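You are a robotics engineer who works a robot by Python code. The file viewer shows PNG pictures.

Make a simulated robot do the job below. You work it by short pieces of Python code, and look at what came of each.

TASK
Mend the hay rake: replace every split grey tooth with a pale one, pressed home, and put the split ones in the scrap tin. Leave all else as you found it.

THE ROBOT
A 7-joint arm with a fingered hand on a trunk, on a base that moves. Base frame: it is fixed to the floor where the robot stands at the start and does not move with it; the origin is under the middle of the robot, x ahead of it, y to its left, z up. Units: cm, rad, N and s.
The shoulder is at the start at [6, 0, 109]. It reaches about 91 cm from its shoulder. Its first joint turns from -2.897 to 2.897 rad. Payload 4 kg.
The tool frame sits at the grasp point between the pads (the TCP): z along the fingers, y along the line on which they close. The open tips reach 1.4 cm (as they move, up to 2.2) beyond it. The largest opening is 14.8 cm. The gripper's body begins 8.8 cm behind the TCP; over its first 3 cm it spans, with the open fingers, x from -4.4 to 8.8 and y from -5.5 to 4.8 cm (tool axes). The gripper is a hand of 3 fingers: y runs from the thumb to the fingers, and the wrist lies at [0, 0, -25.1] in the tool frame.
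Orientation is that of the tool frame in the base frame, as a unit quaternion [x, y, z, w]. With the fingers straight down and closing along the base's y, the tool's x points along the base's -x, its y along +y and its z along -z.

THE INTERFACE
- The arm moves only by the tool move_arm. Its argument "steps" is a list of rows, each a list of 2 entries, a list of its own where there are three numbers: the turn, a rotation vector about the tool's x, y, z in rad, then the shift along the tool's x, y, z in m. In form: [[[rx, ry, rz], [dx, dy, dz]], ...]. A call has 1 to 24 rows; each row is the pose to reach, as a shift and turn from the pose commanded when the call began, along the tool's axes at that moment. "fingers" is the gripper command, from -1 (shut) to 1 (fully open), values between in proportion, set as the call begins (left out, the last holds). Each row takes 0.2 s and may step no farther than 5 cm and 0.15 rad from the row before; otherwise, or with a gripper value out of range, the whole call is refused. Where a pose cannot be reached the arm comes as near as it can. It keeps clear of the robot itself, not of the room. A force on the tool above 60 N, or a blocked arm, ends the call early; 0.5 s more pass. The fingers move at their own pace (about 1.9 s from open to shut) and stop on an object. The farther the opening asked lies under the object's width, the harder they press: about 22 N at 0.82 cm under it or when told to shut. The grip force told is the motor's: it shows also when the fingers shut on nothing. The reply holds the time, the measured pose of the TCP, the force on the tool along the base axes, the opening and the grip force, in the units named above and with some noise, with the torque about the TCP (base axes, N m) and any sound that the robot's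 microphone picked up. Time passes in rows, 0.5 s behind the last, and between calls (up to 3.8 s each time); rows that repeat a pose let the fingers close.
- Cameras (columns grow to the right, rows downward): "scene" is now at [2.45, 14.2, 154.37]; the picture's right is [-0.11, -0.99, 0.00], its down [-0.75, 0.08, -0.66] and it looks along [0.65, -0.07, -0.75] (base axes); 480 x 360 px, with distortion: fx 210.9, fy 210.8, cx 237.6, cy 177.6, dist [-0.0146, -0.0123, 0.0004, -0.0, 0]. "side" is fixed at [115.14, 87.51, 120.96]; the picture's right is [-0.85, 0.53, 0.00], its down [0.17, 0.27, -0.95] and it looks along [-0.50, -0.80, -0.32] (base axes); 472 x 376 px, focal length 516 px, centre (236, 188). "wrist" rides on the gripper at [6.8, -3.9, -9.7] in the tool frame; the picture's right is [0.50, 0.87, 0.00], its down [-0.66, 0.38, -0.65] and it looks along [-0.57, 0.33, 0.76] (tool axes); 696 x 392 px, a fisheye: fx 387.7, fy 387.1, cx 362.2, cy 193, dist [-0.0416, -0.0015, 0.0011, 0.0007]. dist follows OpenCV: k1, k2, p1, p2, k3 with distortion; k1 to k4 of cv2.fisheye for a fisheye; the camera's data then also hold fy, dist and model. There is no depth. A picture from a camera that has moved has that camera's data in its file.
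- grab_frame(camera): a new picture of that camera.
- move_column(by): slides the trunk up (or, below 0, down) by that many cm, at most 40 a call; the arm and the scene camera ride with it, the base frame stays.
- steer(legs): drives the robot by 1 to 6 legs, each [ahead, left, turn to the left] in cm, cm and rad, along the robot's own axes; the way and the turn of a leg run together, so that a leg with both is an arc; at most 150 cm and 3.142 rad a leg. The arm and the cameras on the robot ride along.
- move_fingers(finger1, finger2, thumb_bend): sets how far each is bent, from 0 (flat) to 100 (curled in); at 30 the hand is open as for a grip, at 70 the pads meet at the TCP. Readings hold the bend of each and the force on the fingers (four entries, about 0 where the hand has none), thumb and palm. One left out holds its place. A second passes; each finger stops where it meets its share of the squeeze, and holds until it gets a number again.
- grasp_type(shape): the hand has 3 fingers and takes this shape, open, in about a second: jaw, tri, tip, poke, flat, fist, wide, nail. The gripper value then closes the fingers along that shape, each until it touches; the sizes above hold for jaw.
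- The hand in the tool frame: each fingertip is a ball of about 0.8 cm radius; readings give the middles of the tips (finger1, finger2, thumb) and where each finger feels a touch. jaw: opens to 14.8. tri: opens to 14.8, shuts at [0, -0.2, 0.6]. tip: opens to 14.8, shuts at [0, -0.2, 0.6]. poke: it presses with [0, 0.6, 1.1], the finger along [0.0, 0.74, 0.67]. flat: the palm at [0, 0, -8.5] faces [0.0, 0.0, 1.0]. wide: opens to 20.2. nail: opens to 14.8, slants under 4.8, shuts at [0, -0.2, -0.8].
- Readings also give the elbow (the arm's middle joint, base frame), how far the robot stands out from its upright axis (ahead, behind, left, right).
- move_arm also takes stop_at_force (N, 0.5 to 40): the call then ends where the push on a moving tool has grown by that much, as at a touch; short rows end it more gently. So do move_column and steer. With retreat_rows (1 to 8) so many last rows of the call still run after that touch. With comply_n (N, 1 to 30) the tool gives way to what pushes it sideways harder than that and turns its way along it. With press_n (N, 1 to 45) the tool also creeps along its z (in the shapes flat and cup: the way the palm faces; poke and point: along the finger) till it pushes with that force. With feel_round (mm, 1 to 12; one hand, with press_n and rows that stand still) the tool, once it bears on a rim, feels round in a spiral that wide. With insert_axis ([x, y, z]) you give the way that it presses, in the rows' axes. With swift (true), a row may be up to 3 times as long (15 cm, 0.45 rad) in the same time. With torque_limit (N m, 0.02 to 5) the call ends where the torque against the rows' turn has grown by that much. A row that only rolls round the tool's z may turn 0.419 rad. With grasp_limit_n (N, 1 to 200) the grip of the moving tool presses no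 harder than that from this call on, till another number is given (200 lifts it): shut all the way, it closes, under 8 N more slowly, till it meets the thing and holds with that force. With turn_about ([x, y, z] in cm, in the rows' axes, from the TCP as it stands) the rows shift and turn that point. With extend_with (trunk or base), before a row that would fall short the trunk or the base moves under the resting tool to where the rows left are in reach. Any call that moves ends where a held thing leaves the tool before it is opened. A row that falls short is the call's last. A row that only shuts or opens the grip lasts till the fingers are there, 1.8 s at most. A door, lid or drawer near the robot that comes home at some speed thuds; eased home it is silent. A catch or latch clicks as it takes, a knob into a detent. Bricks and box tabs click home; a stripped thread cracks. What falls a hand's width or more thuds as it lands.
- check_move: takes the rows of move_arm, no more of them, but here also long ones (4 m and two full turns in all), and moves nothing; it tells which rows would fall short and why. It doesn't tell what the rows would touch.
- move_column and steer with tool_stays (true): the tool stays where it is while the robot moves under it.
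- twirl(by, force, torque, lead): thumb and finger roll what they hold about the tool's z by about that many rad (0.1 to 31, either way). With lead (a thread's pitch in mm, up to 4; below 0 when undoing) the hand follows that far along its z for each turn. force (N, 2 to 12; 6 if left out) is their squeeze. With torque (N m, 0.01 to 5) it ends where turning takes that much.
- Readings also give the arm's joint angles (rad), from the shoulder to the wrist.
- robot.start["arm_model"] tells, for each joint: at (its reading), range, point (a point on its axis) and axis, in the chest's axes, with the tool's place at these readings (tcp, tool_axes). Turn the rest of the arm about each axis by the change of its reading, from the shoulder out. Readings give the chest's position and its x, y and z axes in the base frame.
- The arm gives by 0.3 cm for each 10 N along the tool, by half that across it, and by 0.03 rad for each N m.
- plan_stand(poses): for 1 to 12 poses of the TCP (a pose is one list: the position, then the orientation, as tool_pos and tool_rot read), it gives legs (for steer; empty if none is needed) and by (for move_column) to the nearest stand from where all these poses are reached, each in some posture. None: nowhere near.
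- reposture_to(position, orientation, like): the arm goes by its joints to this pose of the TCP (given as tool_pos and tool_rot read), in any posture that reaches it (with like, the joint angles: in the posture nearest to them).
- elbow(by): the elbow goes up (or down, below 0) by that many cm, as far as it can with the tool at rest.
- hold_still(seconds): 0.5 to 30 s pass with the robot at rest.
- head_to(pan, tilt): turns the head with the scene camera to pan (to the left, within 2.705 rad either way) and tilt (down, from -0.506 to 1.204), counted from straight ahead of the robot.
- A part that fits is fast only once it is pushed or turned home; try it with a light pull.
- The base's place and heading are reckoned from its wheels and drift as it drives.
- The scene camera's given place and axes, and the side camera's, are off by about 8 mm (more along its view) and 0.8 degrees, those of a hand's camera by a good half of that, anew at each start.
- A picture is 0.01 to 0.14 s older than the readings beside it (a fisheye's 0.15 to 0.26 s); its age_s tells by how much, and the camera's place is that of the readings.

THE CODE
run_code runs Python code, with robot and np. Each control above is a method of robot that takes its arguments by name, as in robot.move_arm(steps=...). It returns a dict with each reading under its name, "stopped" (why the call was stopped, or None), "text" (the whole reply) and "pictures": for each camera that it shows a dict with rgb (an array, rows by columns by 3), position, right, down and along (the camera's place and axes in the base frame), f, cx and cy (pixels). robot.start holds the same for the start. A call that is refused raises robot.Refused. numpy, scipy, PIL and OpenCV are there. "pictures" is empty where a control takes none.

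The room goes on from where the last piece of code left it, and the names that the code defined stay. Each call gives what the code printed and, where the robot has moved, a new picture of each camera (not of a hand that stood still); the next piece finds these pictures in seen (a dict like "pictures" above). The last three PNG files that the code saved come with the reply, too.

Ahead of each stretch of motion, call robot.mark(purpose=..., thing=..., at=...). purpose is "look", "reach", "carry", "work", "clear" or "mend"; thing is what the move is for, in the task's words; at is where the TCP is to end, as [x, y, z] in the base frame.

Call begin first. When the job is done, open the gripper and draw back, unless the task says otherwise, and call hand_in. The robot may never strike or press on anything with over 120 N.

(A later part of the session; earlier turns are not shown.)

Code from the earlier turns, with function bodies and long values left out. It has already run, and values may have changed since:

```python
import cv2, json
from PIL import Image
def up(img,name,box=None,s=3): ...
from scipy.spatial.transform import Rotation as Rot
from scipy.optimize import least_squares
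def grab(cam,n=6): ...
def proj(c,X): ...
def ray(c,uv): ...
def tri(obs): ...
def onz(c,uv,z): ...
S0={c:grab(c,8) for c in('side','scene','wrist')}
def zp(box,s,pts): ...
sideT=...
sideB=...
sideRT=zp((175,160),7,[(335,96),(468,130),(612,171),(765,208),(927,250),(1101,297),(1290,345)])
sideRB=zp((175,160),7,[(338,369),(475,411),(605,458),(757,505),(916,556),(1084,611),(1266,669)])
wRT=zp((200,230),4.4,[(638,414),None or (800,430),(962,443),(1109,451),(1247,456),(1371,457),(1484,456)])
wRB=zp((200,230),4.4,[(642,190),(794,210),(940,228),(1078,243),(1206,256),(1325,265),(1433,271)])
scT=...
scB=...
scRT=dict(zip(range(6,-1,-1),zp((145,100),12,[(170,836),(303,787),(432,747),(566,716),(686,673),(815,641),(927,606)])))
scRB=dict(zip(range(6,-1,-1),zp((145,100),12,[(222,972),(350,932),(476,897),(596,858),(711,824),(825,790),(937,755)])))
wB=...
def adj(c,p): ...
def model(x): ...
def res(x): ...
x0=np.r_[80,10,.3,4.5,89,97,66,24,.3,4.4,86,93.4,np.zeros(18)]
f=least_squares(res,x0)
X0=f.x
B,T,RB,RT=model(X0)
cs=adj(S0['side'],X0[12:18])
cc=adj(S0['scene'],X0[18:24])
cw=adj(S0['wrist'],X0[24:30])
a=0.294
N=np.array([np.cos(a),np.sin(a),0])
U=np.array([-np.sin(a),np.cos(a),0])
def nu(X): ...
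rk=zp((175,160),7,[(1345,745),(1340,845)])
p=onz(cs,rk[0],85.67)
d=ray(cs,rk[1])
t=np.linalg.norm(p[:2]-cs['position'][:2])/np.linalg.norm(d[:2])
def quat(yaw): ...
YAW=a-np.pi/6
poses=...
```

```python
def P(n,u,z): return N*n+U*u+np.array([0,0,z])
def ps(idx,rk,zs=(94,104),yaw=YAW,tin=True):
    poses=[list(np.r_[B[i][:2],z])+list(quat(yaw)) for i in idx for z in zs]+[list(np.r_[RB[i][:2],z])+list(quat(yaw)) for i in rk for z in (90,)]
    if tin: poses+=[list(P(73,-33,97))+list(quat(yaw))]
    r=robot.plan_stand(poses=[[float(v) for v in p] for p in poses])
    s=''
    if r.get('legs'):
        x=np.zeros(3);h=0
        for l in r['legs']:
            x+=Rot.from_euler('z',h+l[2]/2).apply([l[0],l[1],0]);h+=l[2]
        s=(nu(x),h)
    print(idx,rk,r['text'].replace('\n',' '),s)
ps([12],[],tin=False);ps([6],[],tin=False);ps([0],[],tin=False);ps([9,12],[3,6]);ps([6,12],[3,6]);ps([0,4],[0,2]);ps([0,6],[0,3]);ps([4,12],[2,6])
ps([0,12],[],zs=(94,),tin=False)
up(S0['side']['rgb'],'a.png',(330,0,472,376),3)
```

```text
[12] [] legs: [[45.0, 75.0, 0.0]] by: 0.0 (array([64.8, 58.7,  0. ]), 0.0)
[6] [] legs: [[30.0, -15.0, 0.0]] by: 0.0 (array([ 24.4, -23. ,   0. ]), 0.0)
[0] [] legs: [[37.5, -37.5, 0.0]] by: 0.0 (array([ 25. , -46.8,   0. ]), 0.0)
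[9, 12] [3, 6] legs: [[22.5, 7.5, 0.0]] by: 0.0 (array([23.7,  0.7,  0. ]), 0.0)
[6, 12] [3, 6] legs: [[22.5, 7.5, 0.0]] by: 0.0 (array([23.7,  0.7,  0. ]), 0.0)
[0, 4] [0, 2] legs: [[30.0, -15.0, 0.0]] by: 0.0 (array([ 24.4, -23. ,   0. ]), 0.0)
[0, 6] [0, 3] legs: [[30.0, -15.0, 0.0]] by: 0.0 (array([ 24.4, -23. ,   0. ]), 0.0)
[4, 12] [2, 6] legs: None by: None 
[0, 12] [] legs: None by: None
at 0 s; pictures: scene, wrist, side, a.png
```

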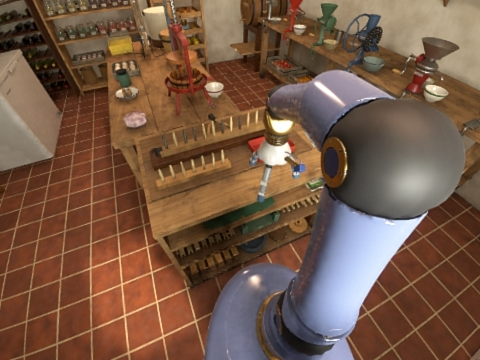

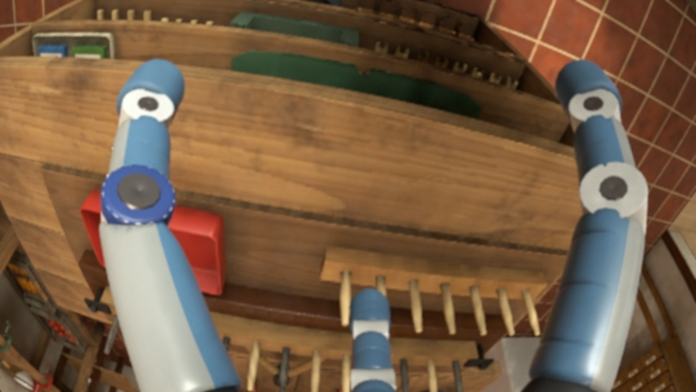

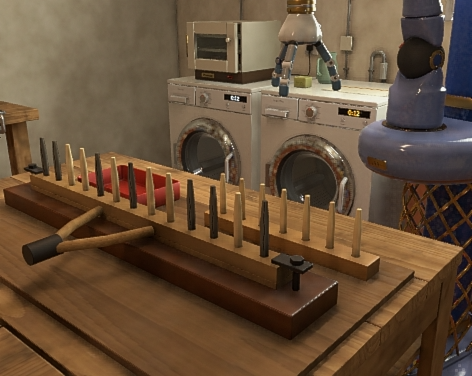

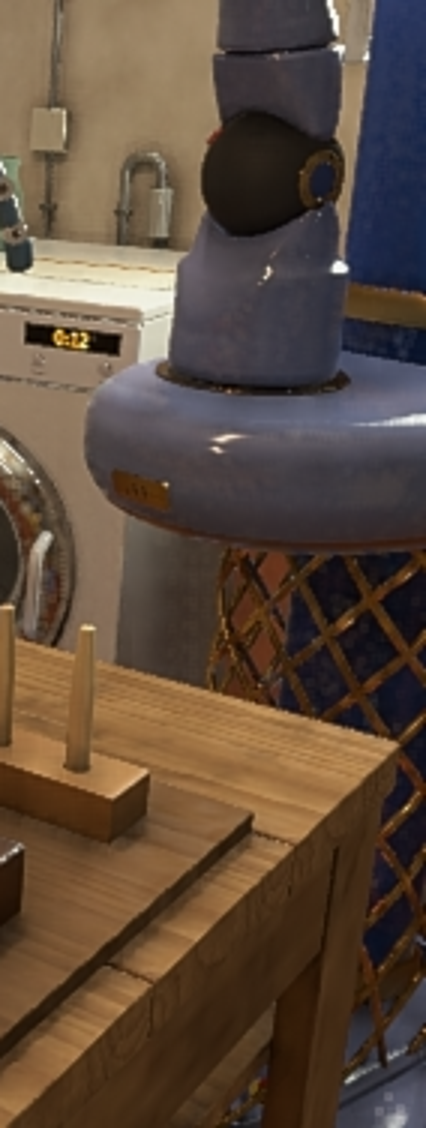

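```python
print('floor edge',[nu(onz(cc,uv,0)) for uv in zp((130,170),5,[(305,592),(600,455),(890,320)])])
print('top edge',[nu(onz(cc,uv,82)) for uv in zp((130,170),5,[(118,330),(400,238),(750,120)])])
c1=zp((330,0),3,[(398,742)])[0];c2=zp((130,170),5,[(118,328)])[0]
X,e=tri([(cs,c1),(cc,c2)]);print('corner',nu(X),e)
for z in (85,87,89):print('disc',z,[onz(cc,uv,z).round(1) for uv in zp((130,170),5,[(680,465),(560,495),(450,610),(380,900),(820,510)])])
for uv in zp((330,0),3,[(84,430),(207,670),(290,1110)]):
    d=ray(cs,uv);t=-(cs['position'][:2]@d[:2])/(d[:2]@d[:2]);X=cs['position']+d*t;print(X.round(1),np.hypot(*X[:2]))
```

```text
floor edge [array([51.5, 27.2,  0. ]), array([ 52.1, -16.7,   0. ]), array([ 52.6, -67.4,   0. ])]
top edge [array([49.9, 27. , 82. ]), array([48.9,  5.6, 82. ]), array([ 47.7, -25.1,  82. ])]
corner [50.  27.  82.1] [array([-0.3, -0. ]), array([-0.1,  0.1])]
disc 85 [array([24.6,  1.9, 85. ]), array([23.7,  9.8, 85. ]), array([17.9, 17.1, 85. ]), array([ 4.7, 21.6, 85. ]), array([20.8, -6.2, 85. ])]
disc 87 [array([24. ,  2.3, 87. ]), array([23.1,  9.9, 87. ]), array([17.5, 17. , 87. ]), array([ 4.7, 21.4, 87. ]), array([20.3, -5.6, 87. ])]
disc 89 [array([23.3,  2.6, 89. ]), array([22.5, 10. , 89. ]), array([17. , 16.9, 89. ]), array([ 4.6, 21.1, 89. ]), array([19.7, -5. , 89. ])]
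[ 12.5 -12.7  85.7] 17.830785253631184
[ 3.  -3.7 62.8] 4.750077021171124
[-4.4  6.5 15.9] 7.868895979811666
at 0 s; pictures: none, as the robot has not moved
```

```python
def show(r,keys=('stopped','t','tool_pos','tool_rot','ft_force','moment','finger_gap','finger_force','finger forces','fingertips')):
    print('; '.join(f'{k}={r.get(k)}' for k in keys))
robot.mark(purpose='reach',thing='split grey tooth of the hay rake',at=[62.3,16.0,105.0])
r=robot.steer(legs=[[21.3,3.0,0.294]])
print(r['text']);LAST=r
```

```text
t: 2.1
tool_pos: [62.09, 15.72, 105.19]
tool_rot: [-0.139, 0.99, 0.0, 0.001]
ft_force: [-0.2, -0.5, 0.7]
moment: [0.01, 0.01, -0.05]
finger_gap: 14.82
finger_force: 0.1
shape: jaw
bend: [30.0, 30.0, 30.0]
finger forces: [0.0, 0.0, 0.1, 0.0, 0.0, 0.1]
fingertips: [[7.08, 4.08, 0.5], [-7.14, 4.09, 0.57], [0.0, -8.17, 0.6]]
joint angles: [0.066, 0.093, 0.017, 1.965, -0.002, 1.084, -1.618]
elbow: [32.88, 8.93, 141.87]
trunk travel left (down, up): [-52.5, 6.5]
robot x, y, heading: [20.21, 5.94, 0.283]
stands out: [51.2, 34.4, 32.7, 30.4]
chest position: [20.24, 5.75, 109.03]
chest axes: [[0.9612, 0.2757, 0.0005], [-0.2757, 0.9612, 0.0002], [-0.0005, -0.0003, 1.0]]
head pan, tilt: [-0.106, 0.853]
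at 2 s; pictures: scene, wrist, side
```

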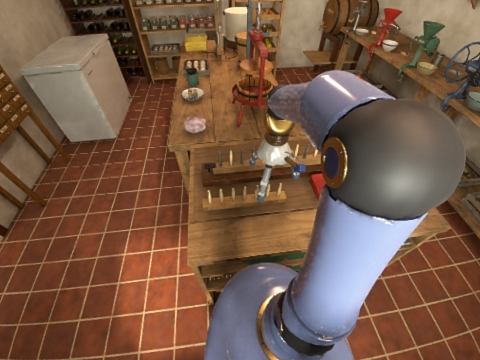

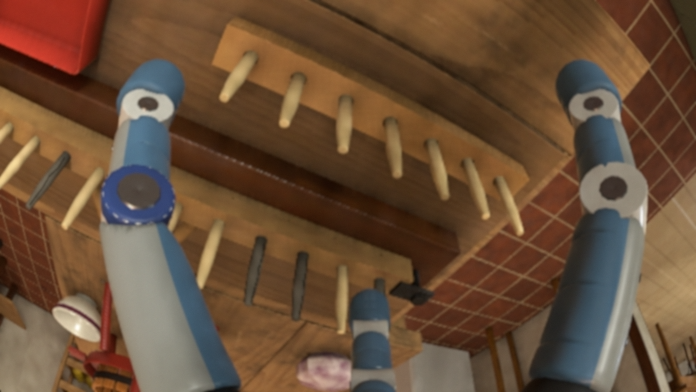

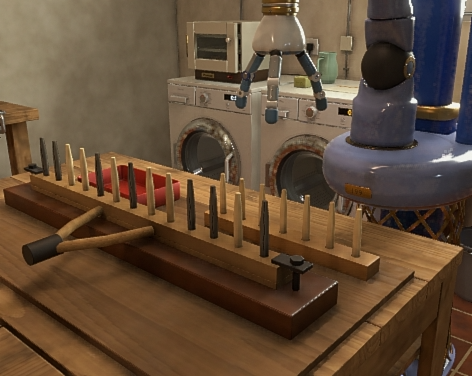

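```python
S1={c:grab(c,8) for c in('side','scene','wrist')}
for c in S1: print(c,{k:v for k,v in S1[c].items() if k in('position','right','down','along')})
def overlay(p,c,pts,name,box,s,col=(0,255,0)):
    im=np.array(Image.fromarray(p['rgb']).crop(box).resize((int((box[2]-box[0])*s),int((box[3]-box[1])*s)),Image.BICUBIC))
    for uv in proj(c,pts):
        q=((uv+.5-np.array(box[:2]))*s).round().astype(int)
        cv2.drawMarker(im,(int(q[0]),int(q[1])),col,cv2.MARKER_CROSS,9,1)
    Image.fromarray(im).save(name)
cw1=adj(S1['wrist'],X0[24:30])
overlay(S1['wrist'],cw1,np.r_[B,T,RB,RT],'a.png',(200,30,540,250),4.5)
overlay(S1['wrist'],cw1,np.r_[B,T,RB,RT],'b.png',(0,110,420,345),3.8)
up(S1['side']['rgb'],'c.png',(220,40,350,140),10)
```

```text
side {'position': array([115.13,  87.51, 120.96]), 'right': array([-0.8483,  0.5295,  0.    ]), 'down': array([ 0.1707,  0.2735, -0.9466]), 'along': array([-0.5012, -0.803 , -0.3224])}
scene {'position': array([ 18.72,  20.11, 154.38]), 'right': array([ 1.718e-01, -9.851e-01, -3.000e-04]), 'down': array([-0.7419, -0.1292, -0.658 ]), 'along': array([ 0.6481,  0.1132, -0.7531])}
wrist {'position': array([ 56.7 ,  10.3 , 114.98]), 'right': array([-0.7184,  0.6957, -0.0008]), 'down': array([0.5266, 0.5444, 0.653 ]), 'along': array([ 0.4547,  0.4687, -0.7574])}
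at 2 s; pictures: a.png, b.png, c.png
```

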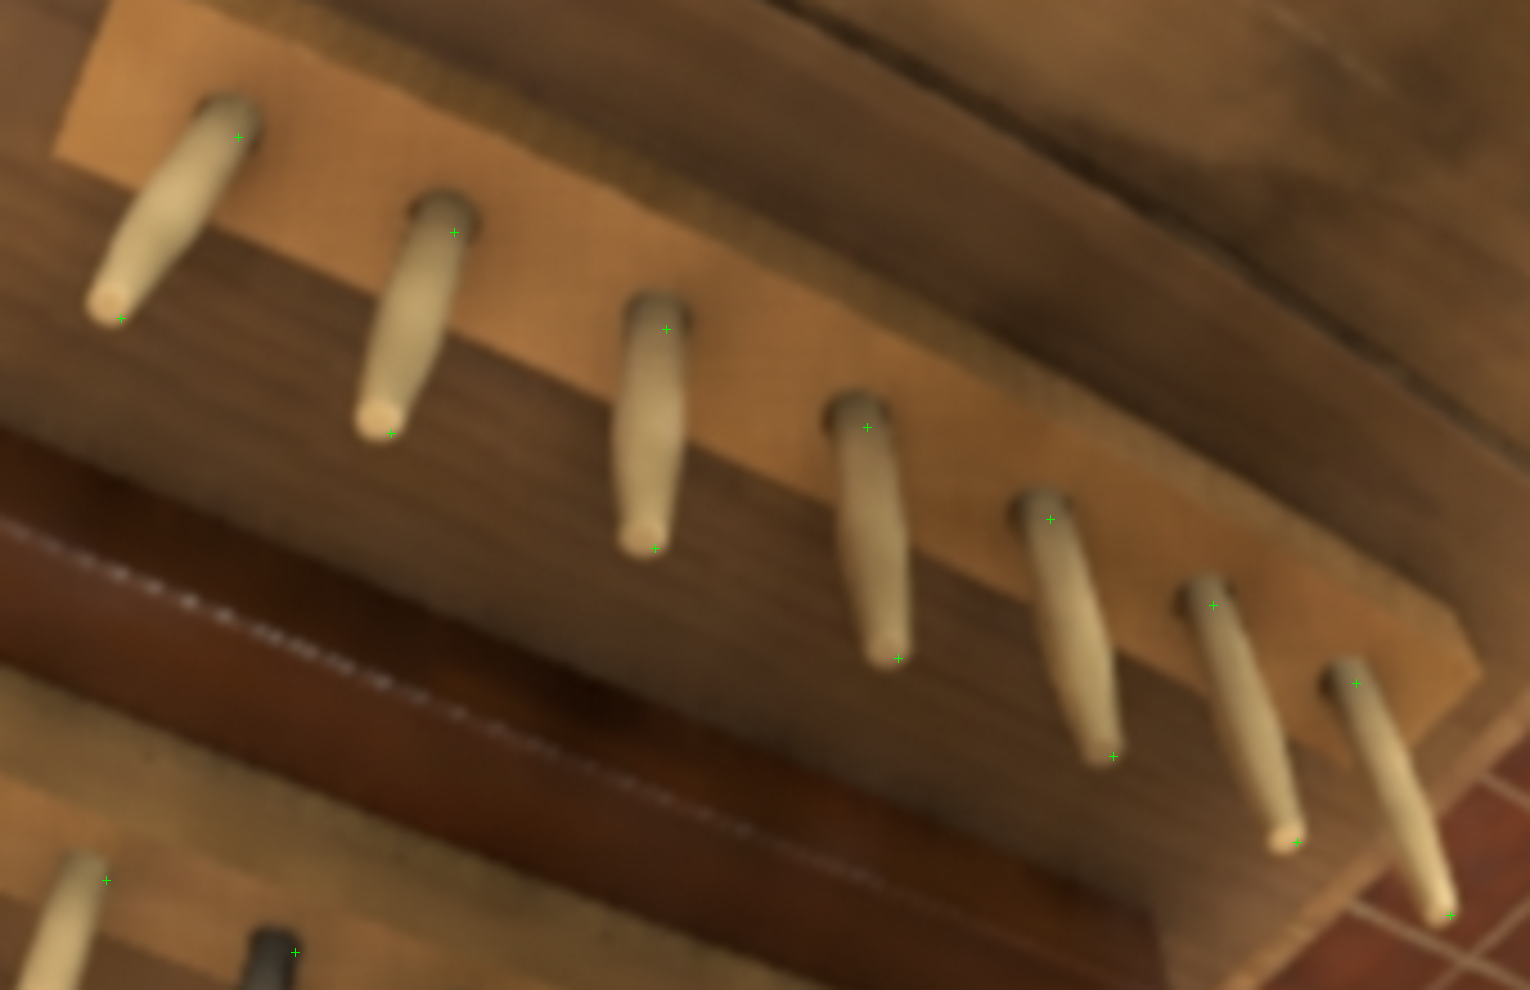

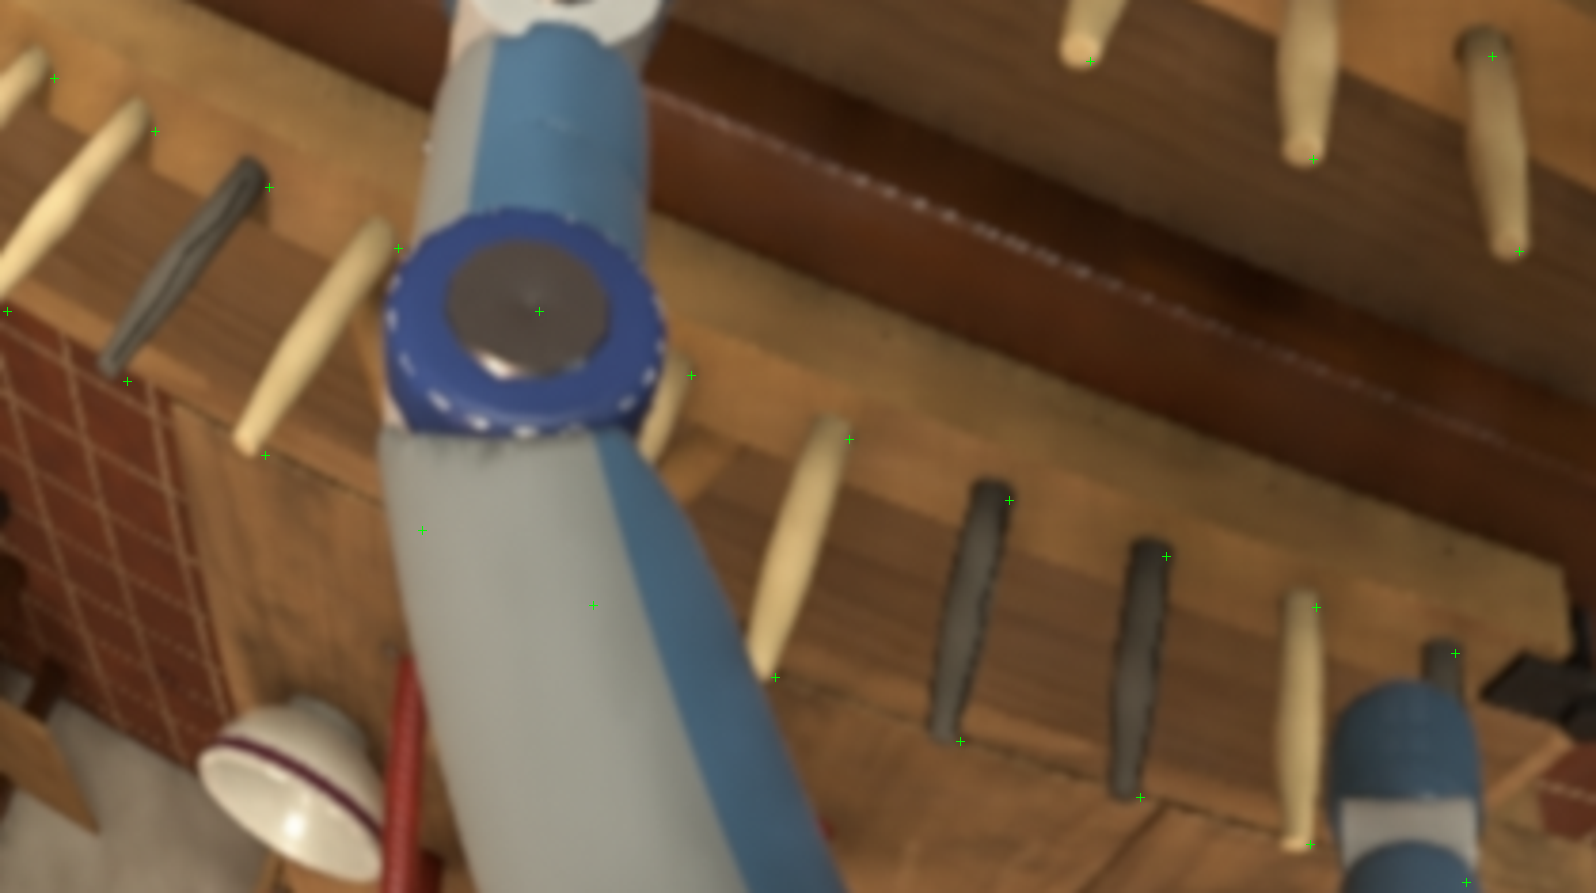

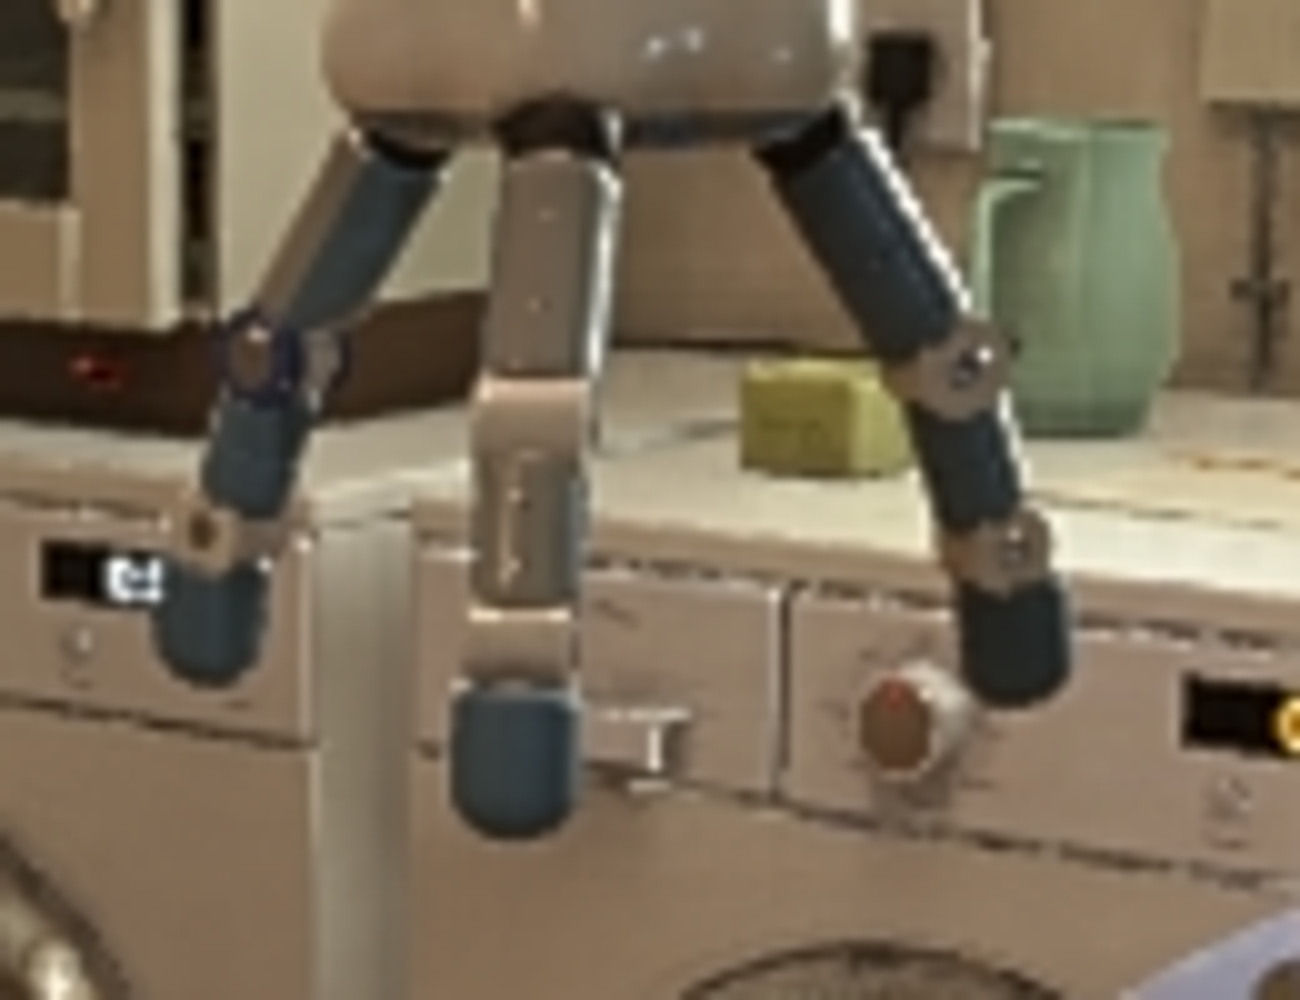

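```python
def Rdown(yaw): return Rot.from_euler('z',yaw)*Rot.from_quat([0,1,0,0])
def toolpose(c):
    # tool pose from the wrist camera's nominal data
    Rc=np.stack([c['right'],c['down'],c['along']],1)
    Rt=Rc@RC_T.T
    return c['position']-Rt@PC_T,Rot.from_matrix(Rt)
_c=robot.start['pictures']['wrist'];_R=Rot.from_quat(robot.start['tool_rot'])
RC_T=_R.inv().as_matrix()@np.stack([_c['right'],_c['down'],_c['along']],1);PC_T=_R.inv().apply(_c['position']-np.array(robot.start['tool_pos']))
print(RC_T.round(4),PC_T)
print([robot.grab_frame(camera='wrist')['pictures']['wrist']['position'] for i in range(4)])
CMD={'p':np.array(LAST['tool_pos']),'R':Rot.from_quat(LAST['tool_rot'])}
def gv(gap): return float(np.clip(-1+2*gap/14.8,-1,1))
def rows_for(poses):
    return [[[float(v) for v in (CMD['R'].inv()*R).as_rotvec()],[float(v) for v in CMD['R'].inv().apply(p-CMD['p'])/100]] for p,R in poses]
def path(wps,R1=None,vmax=4.2,acc=1.6,rnd=2.5,vend=None):
    # rounded polyline from the commanded pose through wps, eased at both ends
    pts=[CMD['p']]+[np.array(w,float) for w in wps];D=[pts[0]]
    for i in range(1,len(pts)-1):
        a_,b_,c_=pts[i-1:i+2];r_=rnd[i-1] if np.ndim(rnd) else rnd
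        d1=min(r_,np.linalg.norm(b_-a_)*(0.5 if i>1 else 0.9));d2=min(r_,np.linalg.norm(c_-b_)*(0.5 if i<len(pts)-2 else 0.9))
        s=b_+(a_-b_)/np.linalg.norm(a_-b_)*d1;e=b_+(c_-b_)/np.linalg.norm(c_-b_)*d2
        D+=[(1-t)**2*s+2*t*(1-t)*b_+t*t*e for t in np.linspace(0,1,12)]
    D=np.array(D+[pts[-1]]);S=np.r_[0,np.cumsum(np.linalg.norm(np.diff(D,axis=0),axis=1))];L=S[-1]
    R1=CMD['R'] if R1 is None else R1;rv=(CMD['R'].inv()*R1).as_rotvec()
    for n in range(1,25):
        k=np.arange(n);v=np.minimum(np.minimum((k+.7)*acc,(n-k-.4)*(vend or acc)),vmax)
        if v.sum()>=L and np.linalg.norm(rv)*v.max()/v.sum()<0.135: break
    fr=np.cumsum(v)/v.sum()
    return [(np.array([np.interp(f*L,S,D[:,j]) for j in range(3)]),CMD['R']*Rot.from_rotvec(rv*f)) for f in fr]
LOG=[]
def run(poses,quiet=False,**kw):
    global LAST
    r=robot.move_arm(steps=rows_for(poses),**kw);LAST=r;LOG.append(r['text'])
    if r['stopped'] or any(k in kw for k in('press_n','comply_n')):
        CMD['p']=np.array(r['tool_pos']);CMD['R']=Rot.from_quat(r['tool_rot'])
    else: CMD['p'],CMD['R']=poses[-1]
    if not quiet:
        print('cmd',CMD['p'].round(2));print(' | '.join(l for l in r['text'].split('\n') if not l.startswith(('elbow','robot x','stands','chest','head','shape'))))
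    return r
RW=Rdown(YAW)
tgt=np.r_[B[12][:2]+np.array([0.2,-0.4]),101.0]
ps_=path([tgt],RW)
print(len(ps_),robot.check_move(steps=rows_for(ps_+[(np.r_[tgt[:2],93.5],RW)]))['text'])
```

```text
[[ 0.5018 -0.654  -0.566 ]
 [ 0.8649  0.3794  0.3284]
 [ 0.     -0.6544  0.7561]] [ 6.68244663 -3.78337245 -9.86      ]
[array([ 56.7 ,  10.3 , 114.98]), array([ 56.7 ,  10.3 , 114.98]), array([ 56.7 ,  10.3 , 114.98]), array([ 56.7 ,  10.3 , 114.98])]
9 every row is in reach
fingertips at the last pose, as now bent (base frame): [[73.6, 42.7, 92.9], [87.4, 39.5, 92.8], [77.7, 29.1, 92.9]]
at 2 s; pictures: scene, wrist, side
```

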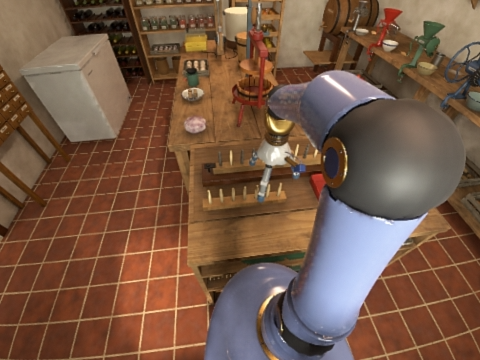

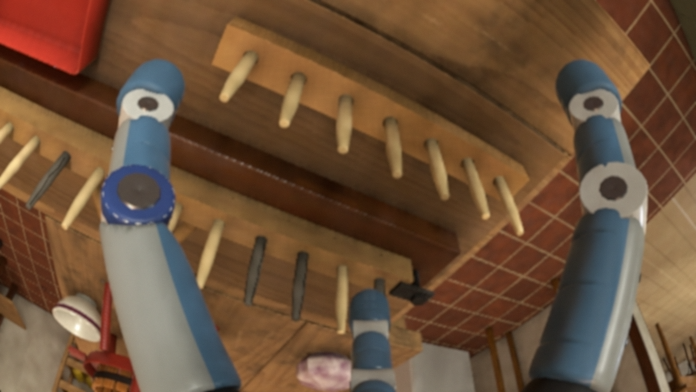

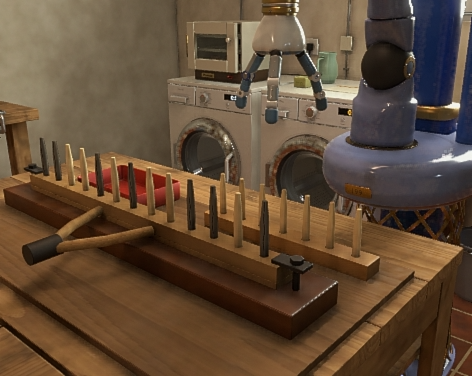

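```python
_c=robot.start['pictures']['wrist']
RC_T=Rot.from_quat([0,1,0,0]).inv().as_matrix()@np.stack([_c['right'],_c['down'],_c['along']],1);RC_T=Rot.from_matrix(RC_T).as_matrix()
PC_T=np.array([6.8,-3.925,-9.7])
CMD['p'],CMD['R']=toolpose(S1['wrist']);print(CMD['p'],CMD['R'].as_quat())
robot.mark(purpose='reach',thing='split grey tooth',at=[float(v) for v in tgt])
r=run(path([tgt],RW),fingers=gv(3.2))
S2={c:grab(c,5) for c in('side','wrist')}
print(toolpose(S2['wrist'])[0],toolpose(S2['wrist'])[1].as_quat(),RW.as_quat())
up(S2['wrist']['rgb'],'a.png',None,2.2)
up(S2['side']['rgb'],'b.png',(190,90,340,290),5)
```

```text
[ 62.15622722  15.92062289 105.26470036] [-1.38403464e-01  9.90375391e-01 -8.96608214e-04 -5.11933532e-04]
cmd [ 79.51  36.94 101.  ]
t: 4.4 | tool_pos: [79.64, 36.7, 100.88] | tool_rot: [0.115, 0.993, 0.001, -0.002] | ft_force: [-0.1, 0.5, -0.6] | moment: [0.01, 0.01, 0.0] | finger_gap: 3.35 | finger_force: 8.3 | bend: [67.0, 67.0, 60.0] | finger forces: [0.0, 0.0, 0.1, 0.0, 0.0, 0.1] | fingertips: [[1.41, 0.77, 0.31], [-1.33, 0.86, 0.3], [0.01, -2.43, 0.42]] | joint angles: [-0.213, 0.895, 0.017, 0.827, -0.009, 1.422, -0.838] | joints allow a turn about the tool's z of: [4.189, -2.269] | trunk travel left (down, up): [-52.5, 6.5]
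[ 79.55318544  36.75325963 100.91194039] [ 1.14867879e-01  9.93376696e-01  3.89382220e-04 -2.82121944e-03] [0.1145474  0.99341778 0.         0.        ]
at 4 s; pictures: scene, wrist, side, a.png, b.png
```

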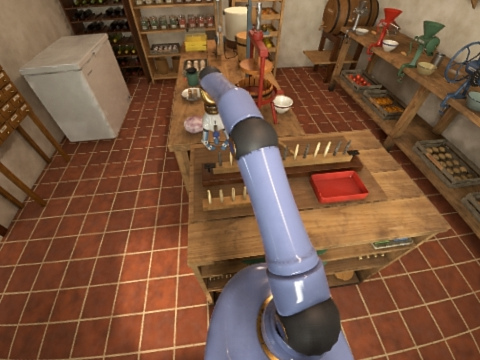

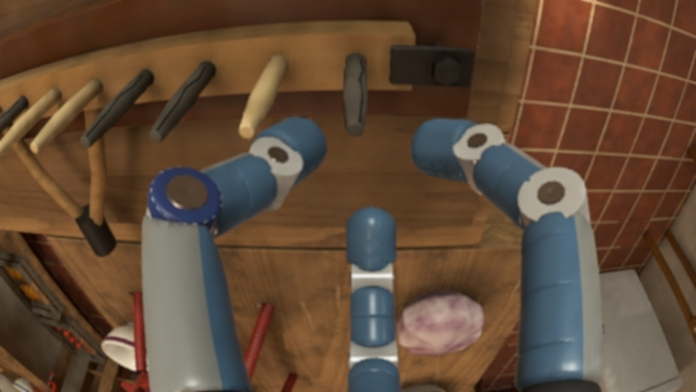

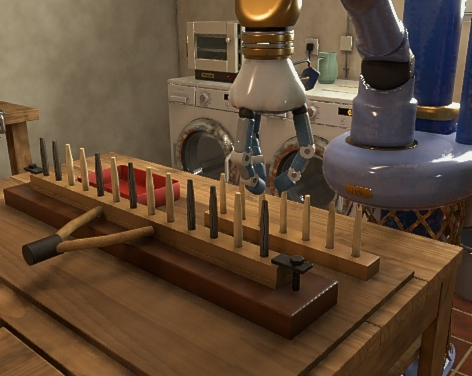

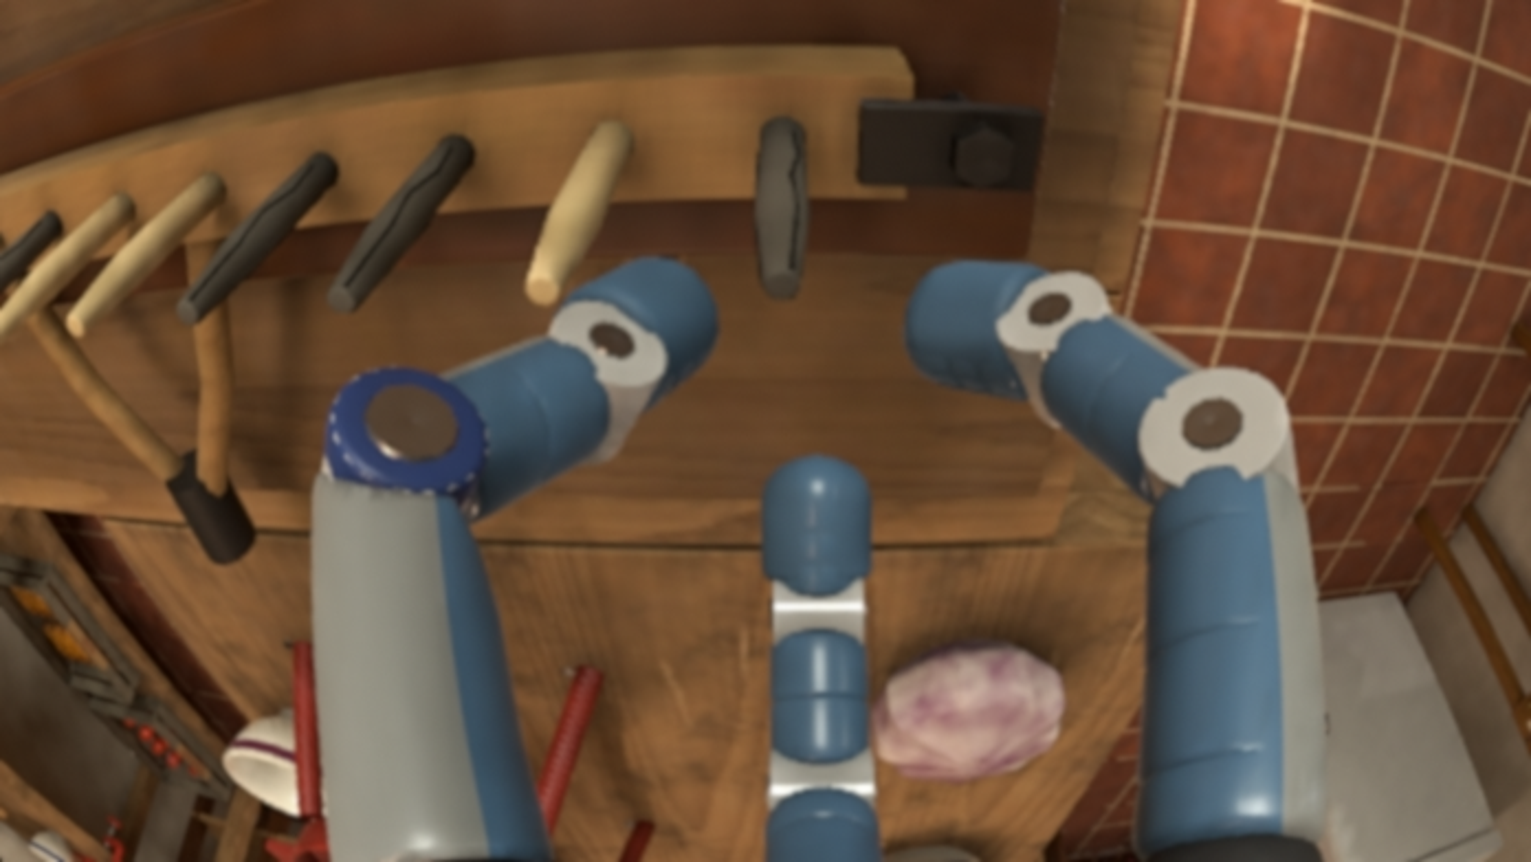

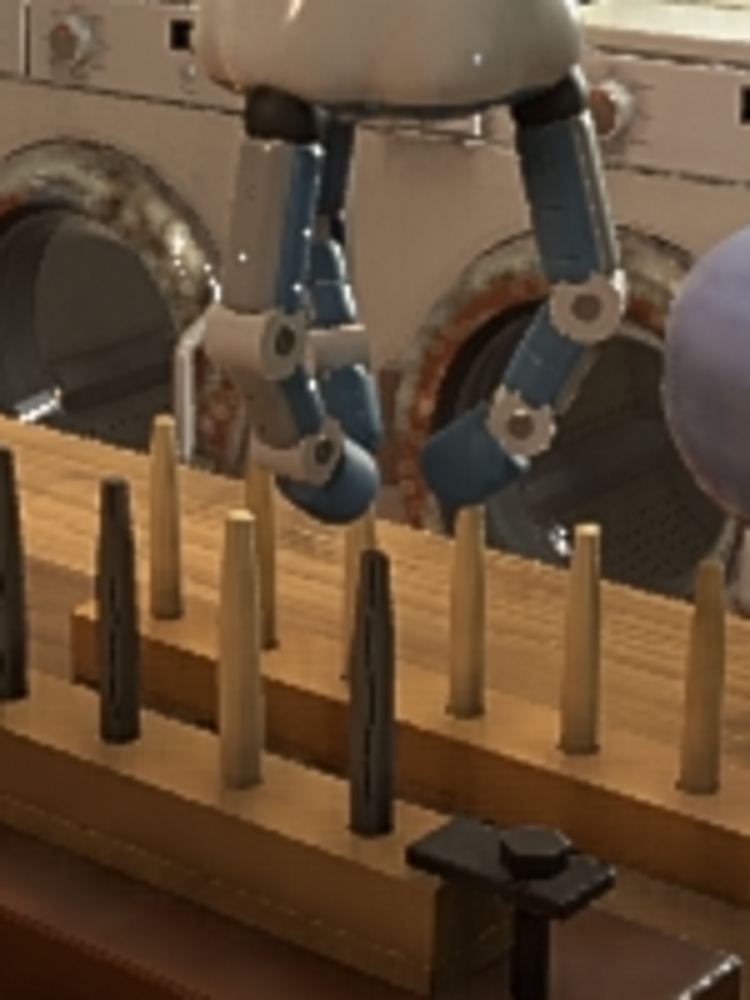

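```python
def circ(im,c,X,rad,box,s,col=(255,255,0)):
    d=X-c['position'];dd=np.linalg.norm(d);d/=dd
    e1=np.cross(d,[0.3,0.2,1]);e1/=np.linalg.norm(e1);e2=np.cross(d,e1);th=np.linspace(0,2*np.pi,40)
    an=np.arcsin(rad/dd);pts=c['position']+dd*(np.cos(an)*d+np.sin(an)*(np.outer(np.cos(th),e1)+np.outer(np.sin(th),e2)))
    q=((proj(c,pts)+.5-np.array(box[:2]))*s).round().astype(np.int32);cv2.polylines(im,[q],True,col,1)
def zoom(p,box,s): return np.array(Image.fromarray(p['rgb']).crop(box).resize((int((box[2]-box[0])*s),int((box[3]-box[1])*s)),Image.BICUBIC))
box=(230,30,510,290);s=5
im=zoom(S2['wrist'],box,s);tp,tR=toolpose(S2['wrist'])
for t in LAST['fingertips']: circ(im,S2['wrist'],tp+tR.apply(t),0.8,box,s)
Image.fromarray(im).save('a.png')
box=(100,40,640,340);s=2.9
im=zoom(S1['wrist'],box,s);tp,tR=toolpose(S1['wrist'])
for t in robot.start['fingertips']: circ(im,S1['wrist'],tp+tR.apply(t),0.8,box,s)
Image.fromarray(im).save('b.png')
up(S2['wrist']['rgb'],'c.png',(0,40,310,170),5)
```

```text
at 4 s; pictures: a.png, b.png, c.png
```

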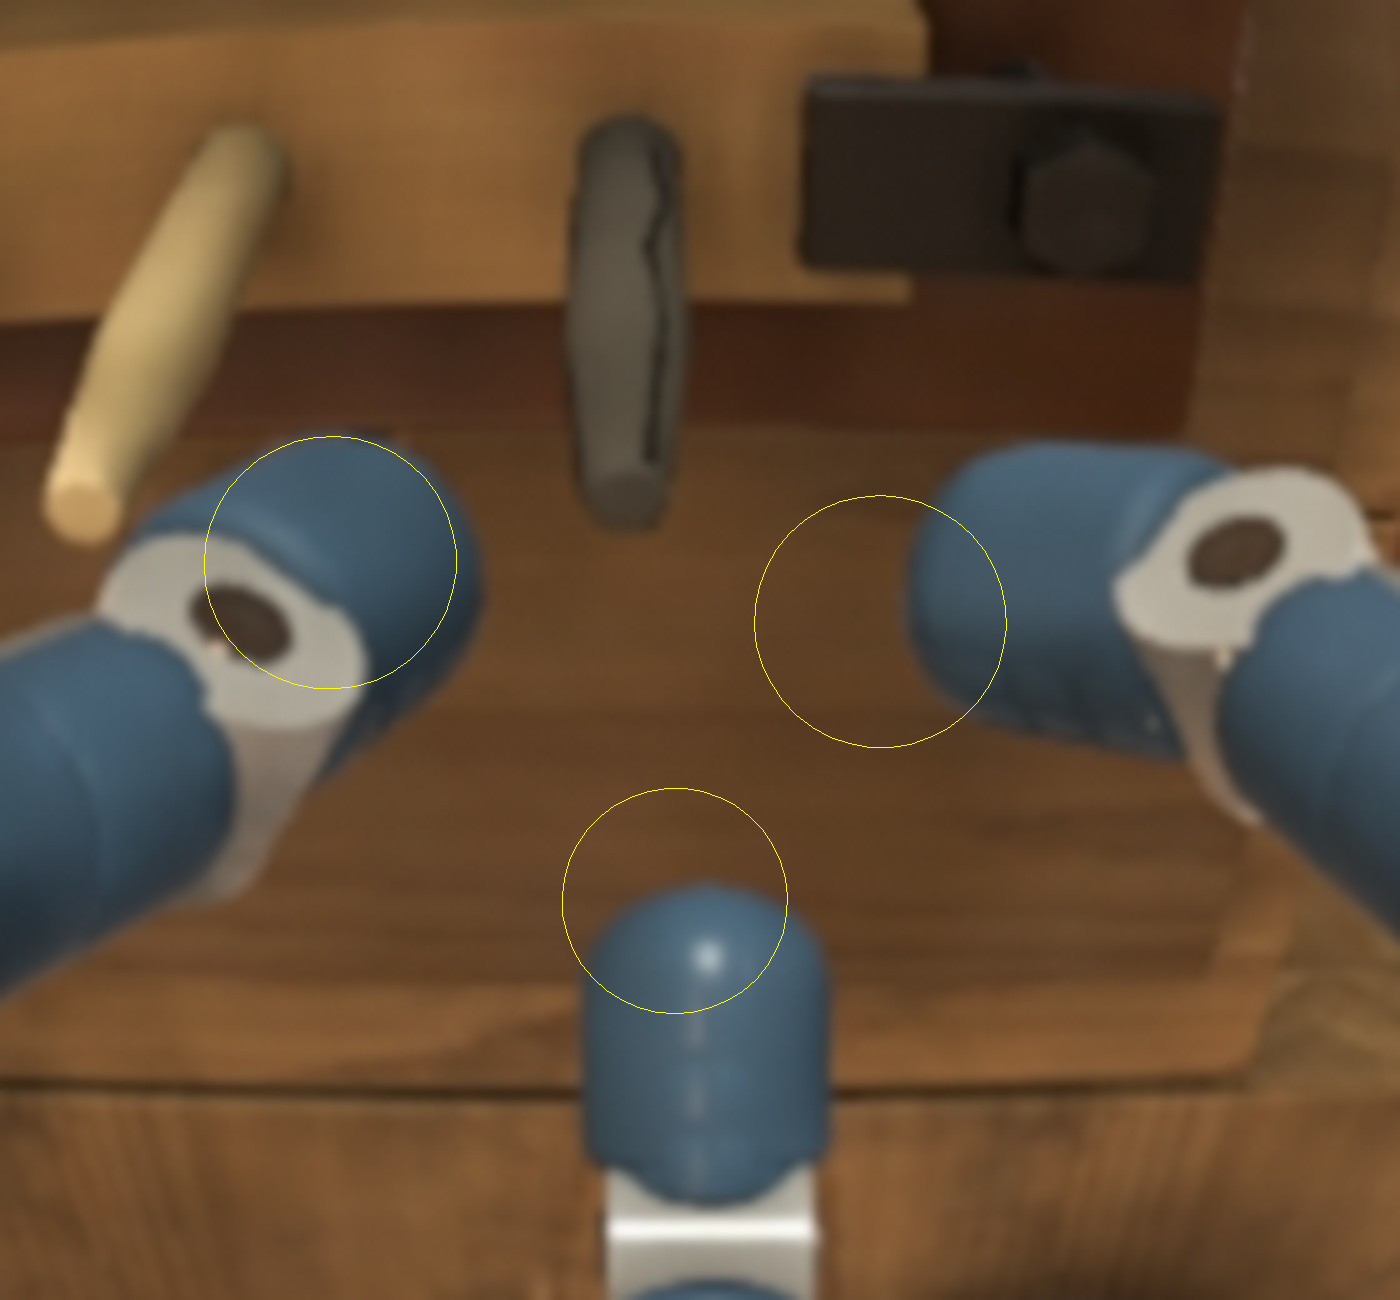

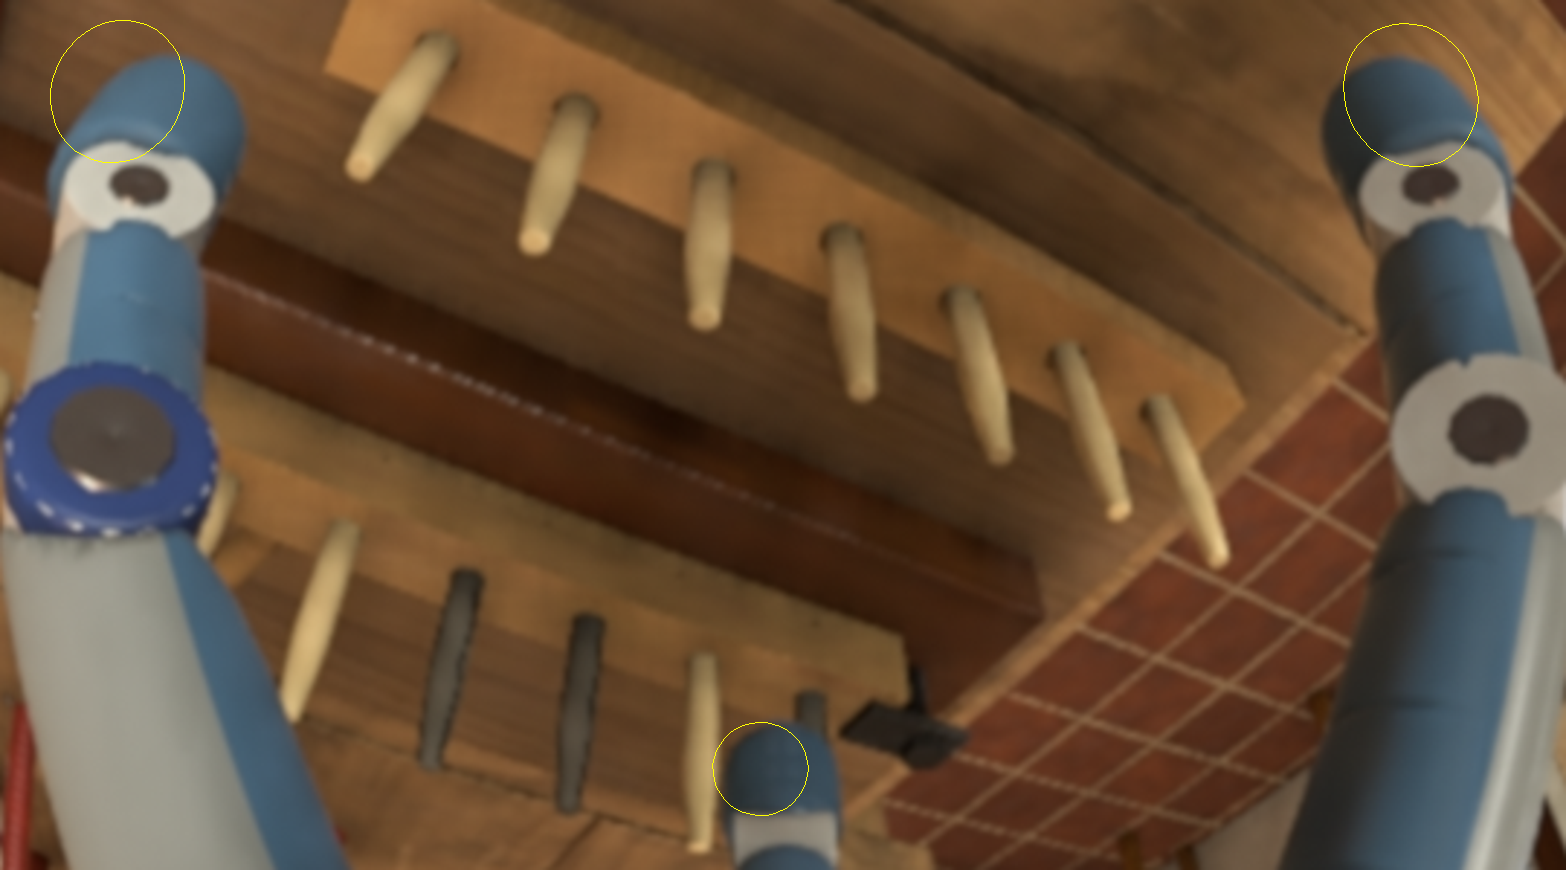

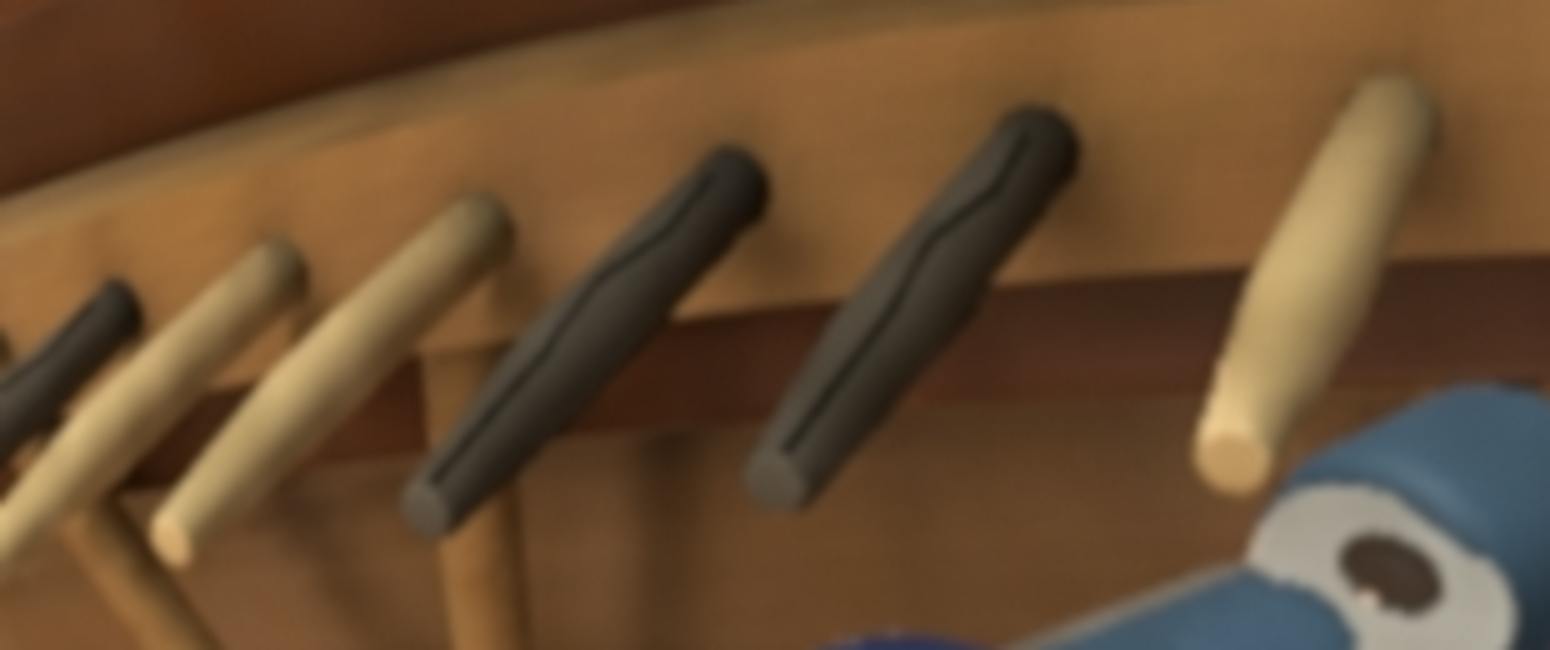

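```python
r=robot.hold_still(seconds=0.5);LAST=r;print(r['text'])
S2={c:grab(c,5) for c in('side','wrist')}
box=(230,30,510,290);s=5
im=zoom(S2['wrist'],box,s);tp,tR=toolpose(S2['wrist']);print(tp)
for t in LAST['fingertips']: circ(im,S2['wrist'],tp+tR.apply(t),0.8,box,s)
Image.fromarray(im).save('a.png')
```

```text
t: 4.9
tool_pos: [79.65, 36.68, 100.88]
tool_rot: [0.114, 0.993, 0.002, -0.002]
ft_force: [0.0, -0.6, 0.3]
mean force: [0.48, -0.06, 0.17]
moment: [0.02, -0.03, -0.02]
finger_gap: 3.09
finger_force: 0.0
shape: jaw
bend: [62.0, 62.0, 61.0]
finger forces: [0.0, 0.0, 0.0, 0.0, 0.0, 0.0]
fingertips: [[2.0, 1.2, 0.64], [-2.03, 1.15, 0.58], [-0.01, -2.45, 0.62]]
joint angles: [-0.211, 0.892, 0.017, 0.833, -0.009, 1.419, -0.838]
elbow: [51.21, 21.42, 127.32]
trunk travel left (down, up): [-52.5, 6.5]
robot x, y, heading: [20.19, 5.93, 0.283]
stands out: [71.9, 34.4, 32.7, 30.4]
chest position: [20.27, 5.78, 109.03]
chest axes: [[0.9614, 0.2752, -0.0001], [-0.2752, 0.9614, -0.0001], [0.0001, 0.0001, 1.0]]
head pan, tilt: [-0.106, 0.853]
[ 79.56486459  36.73338095 100.91512363]
at 5 s; pictures: scene, wrist, side, a.png
```

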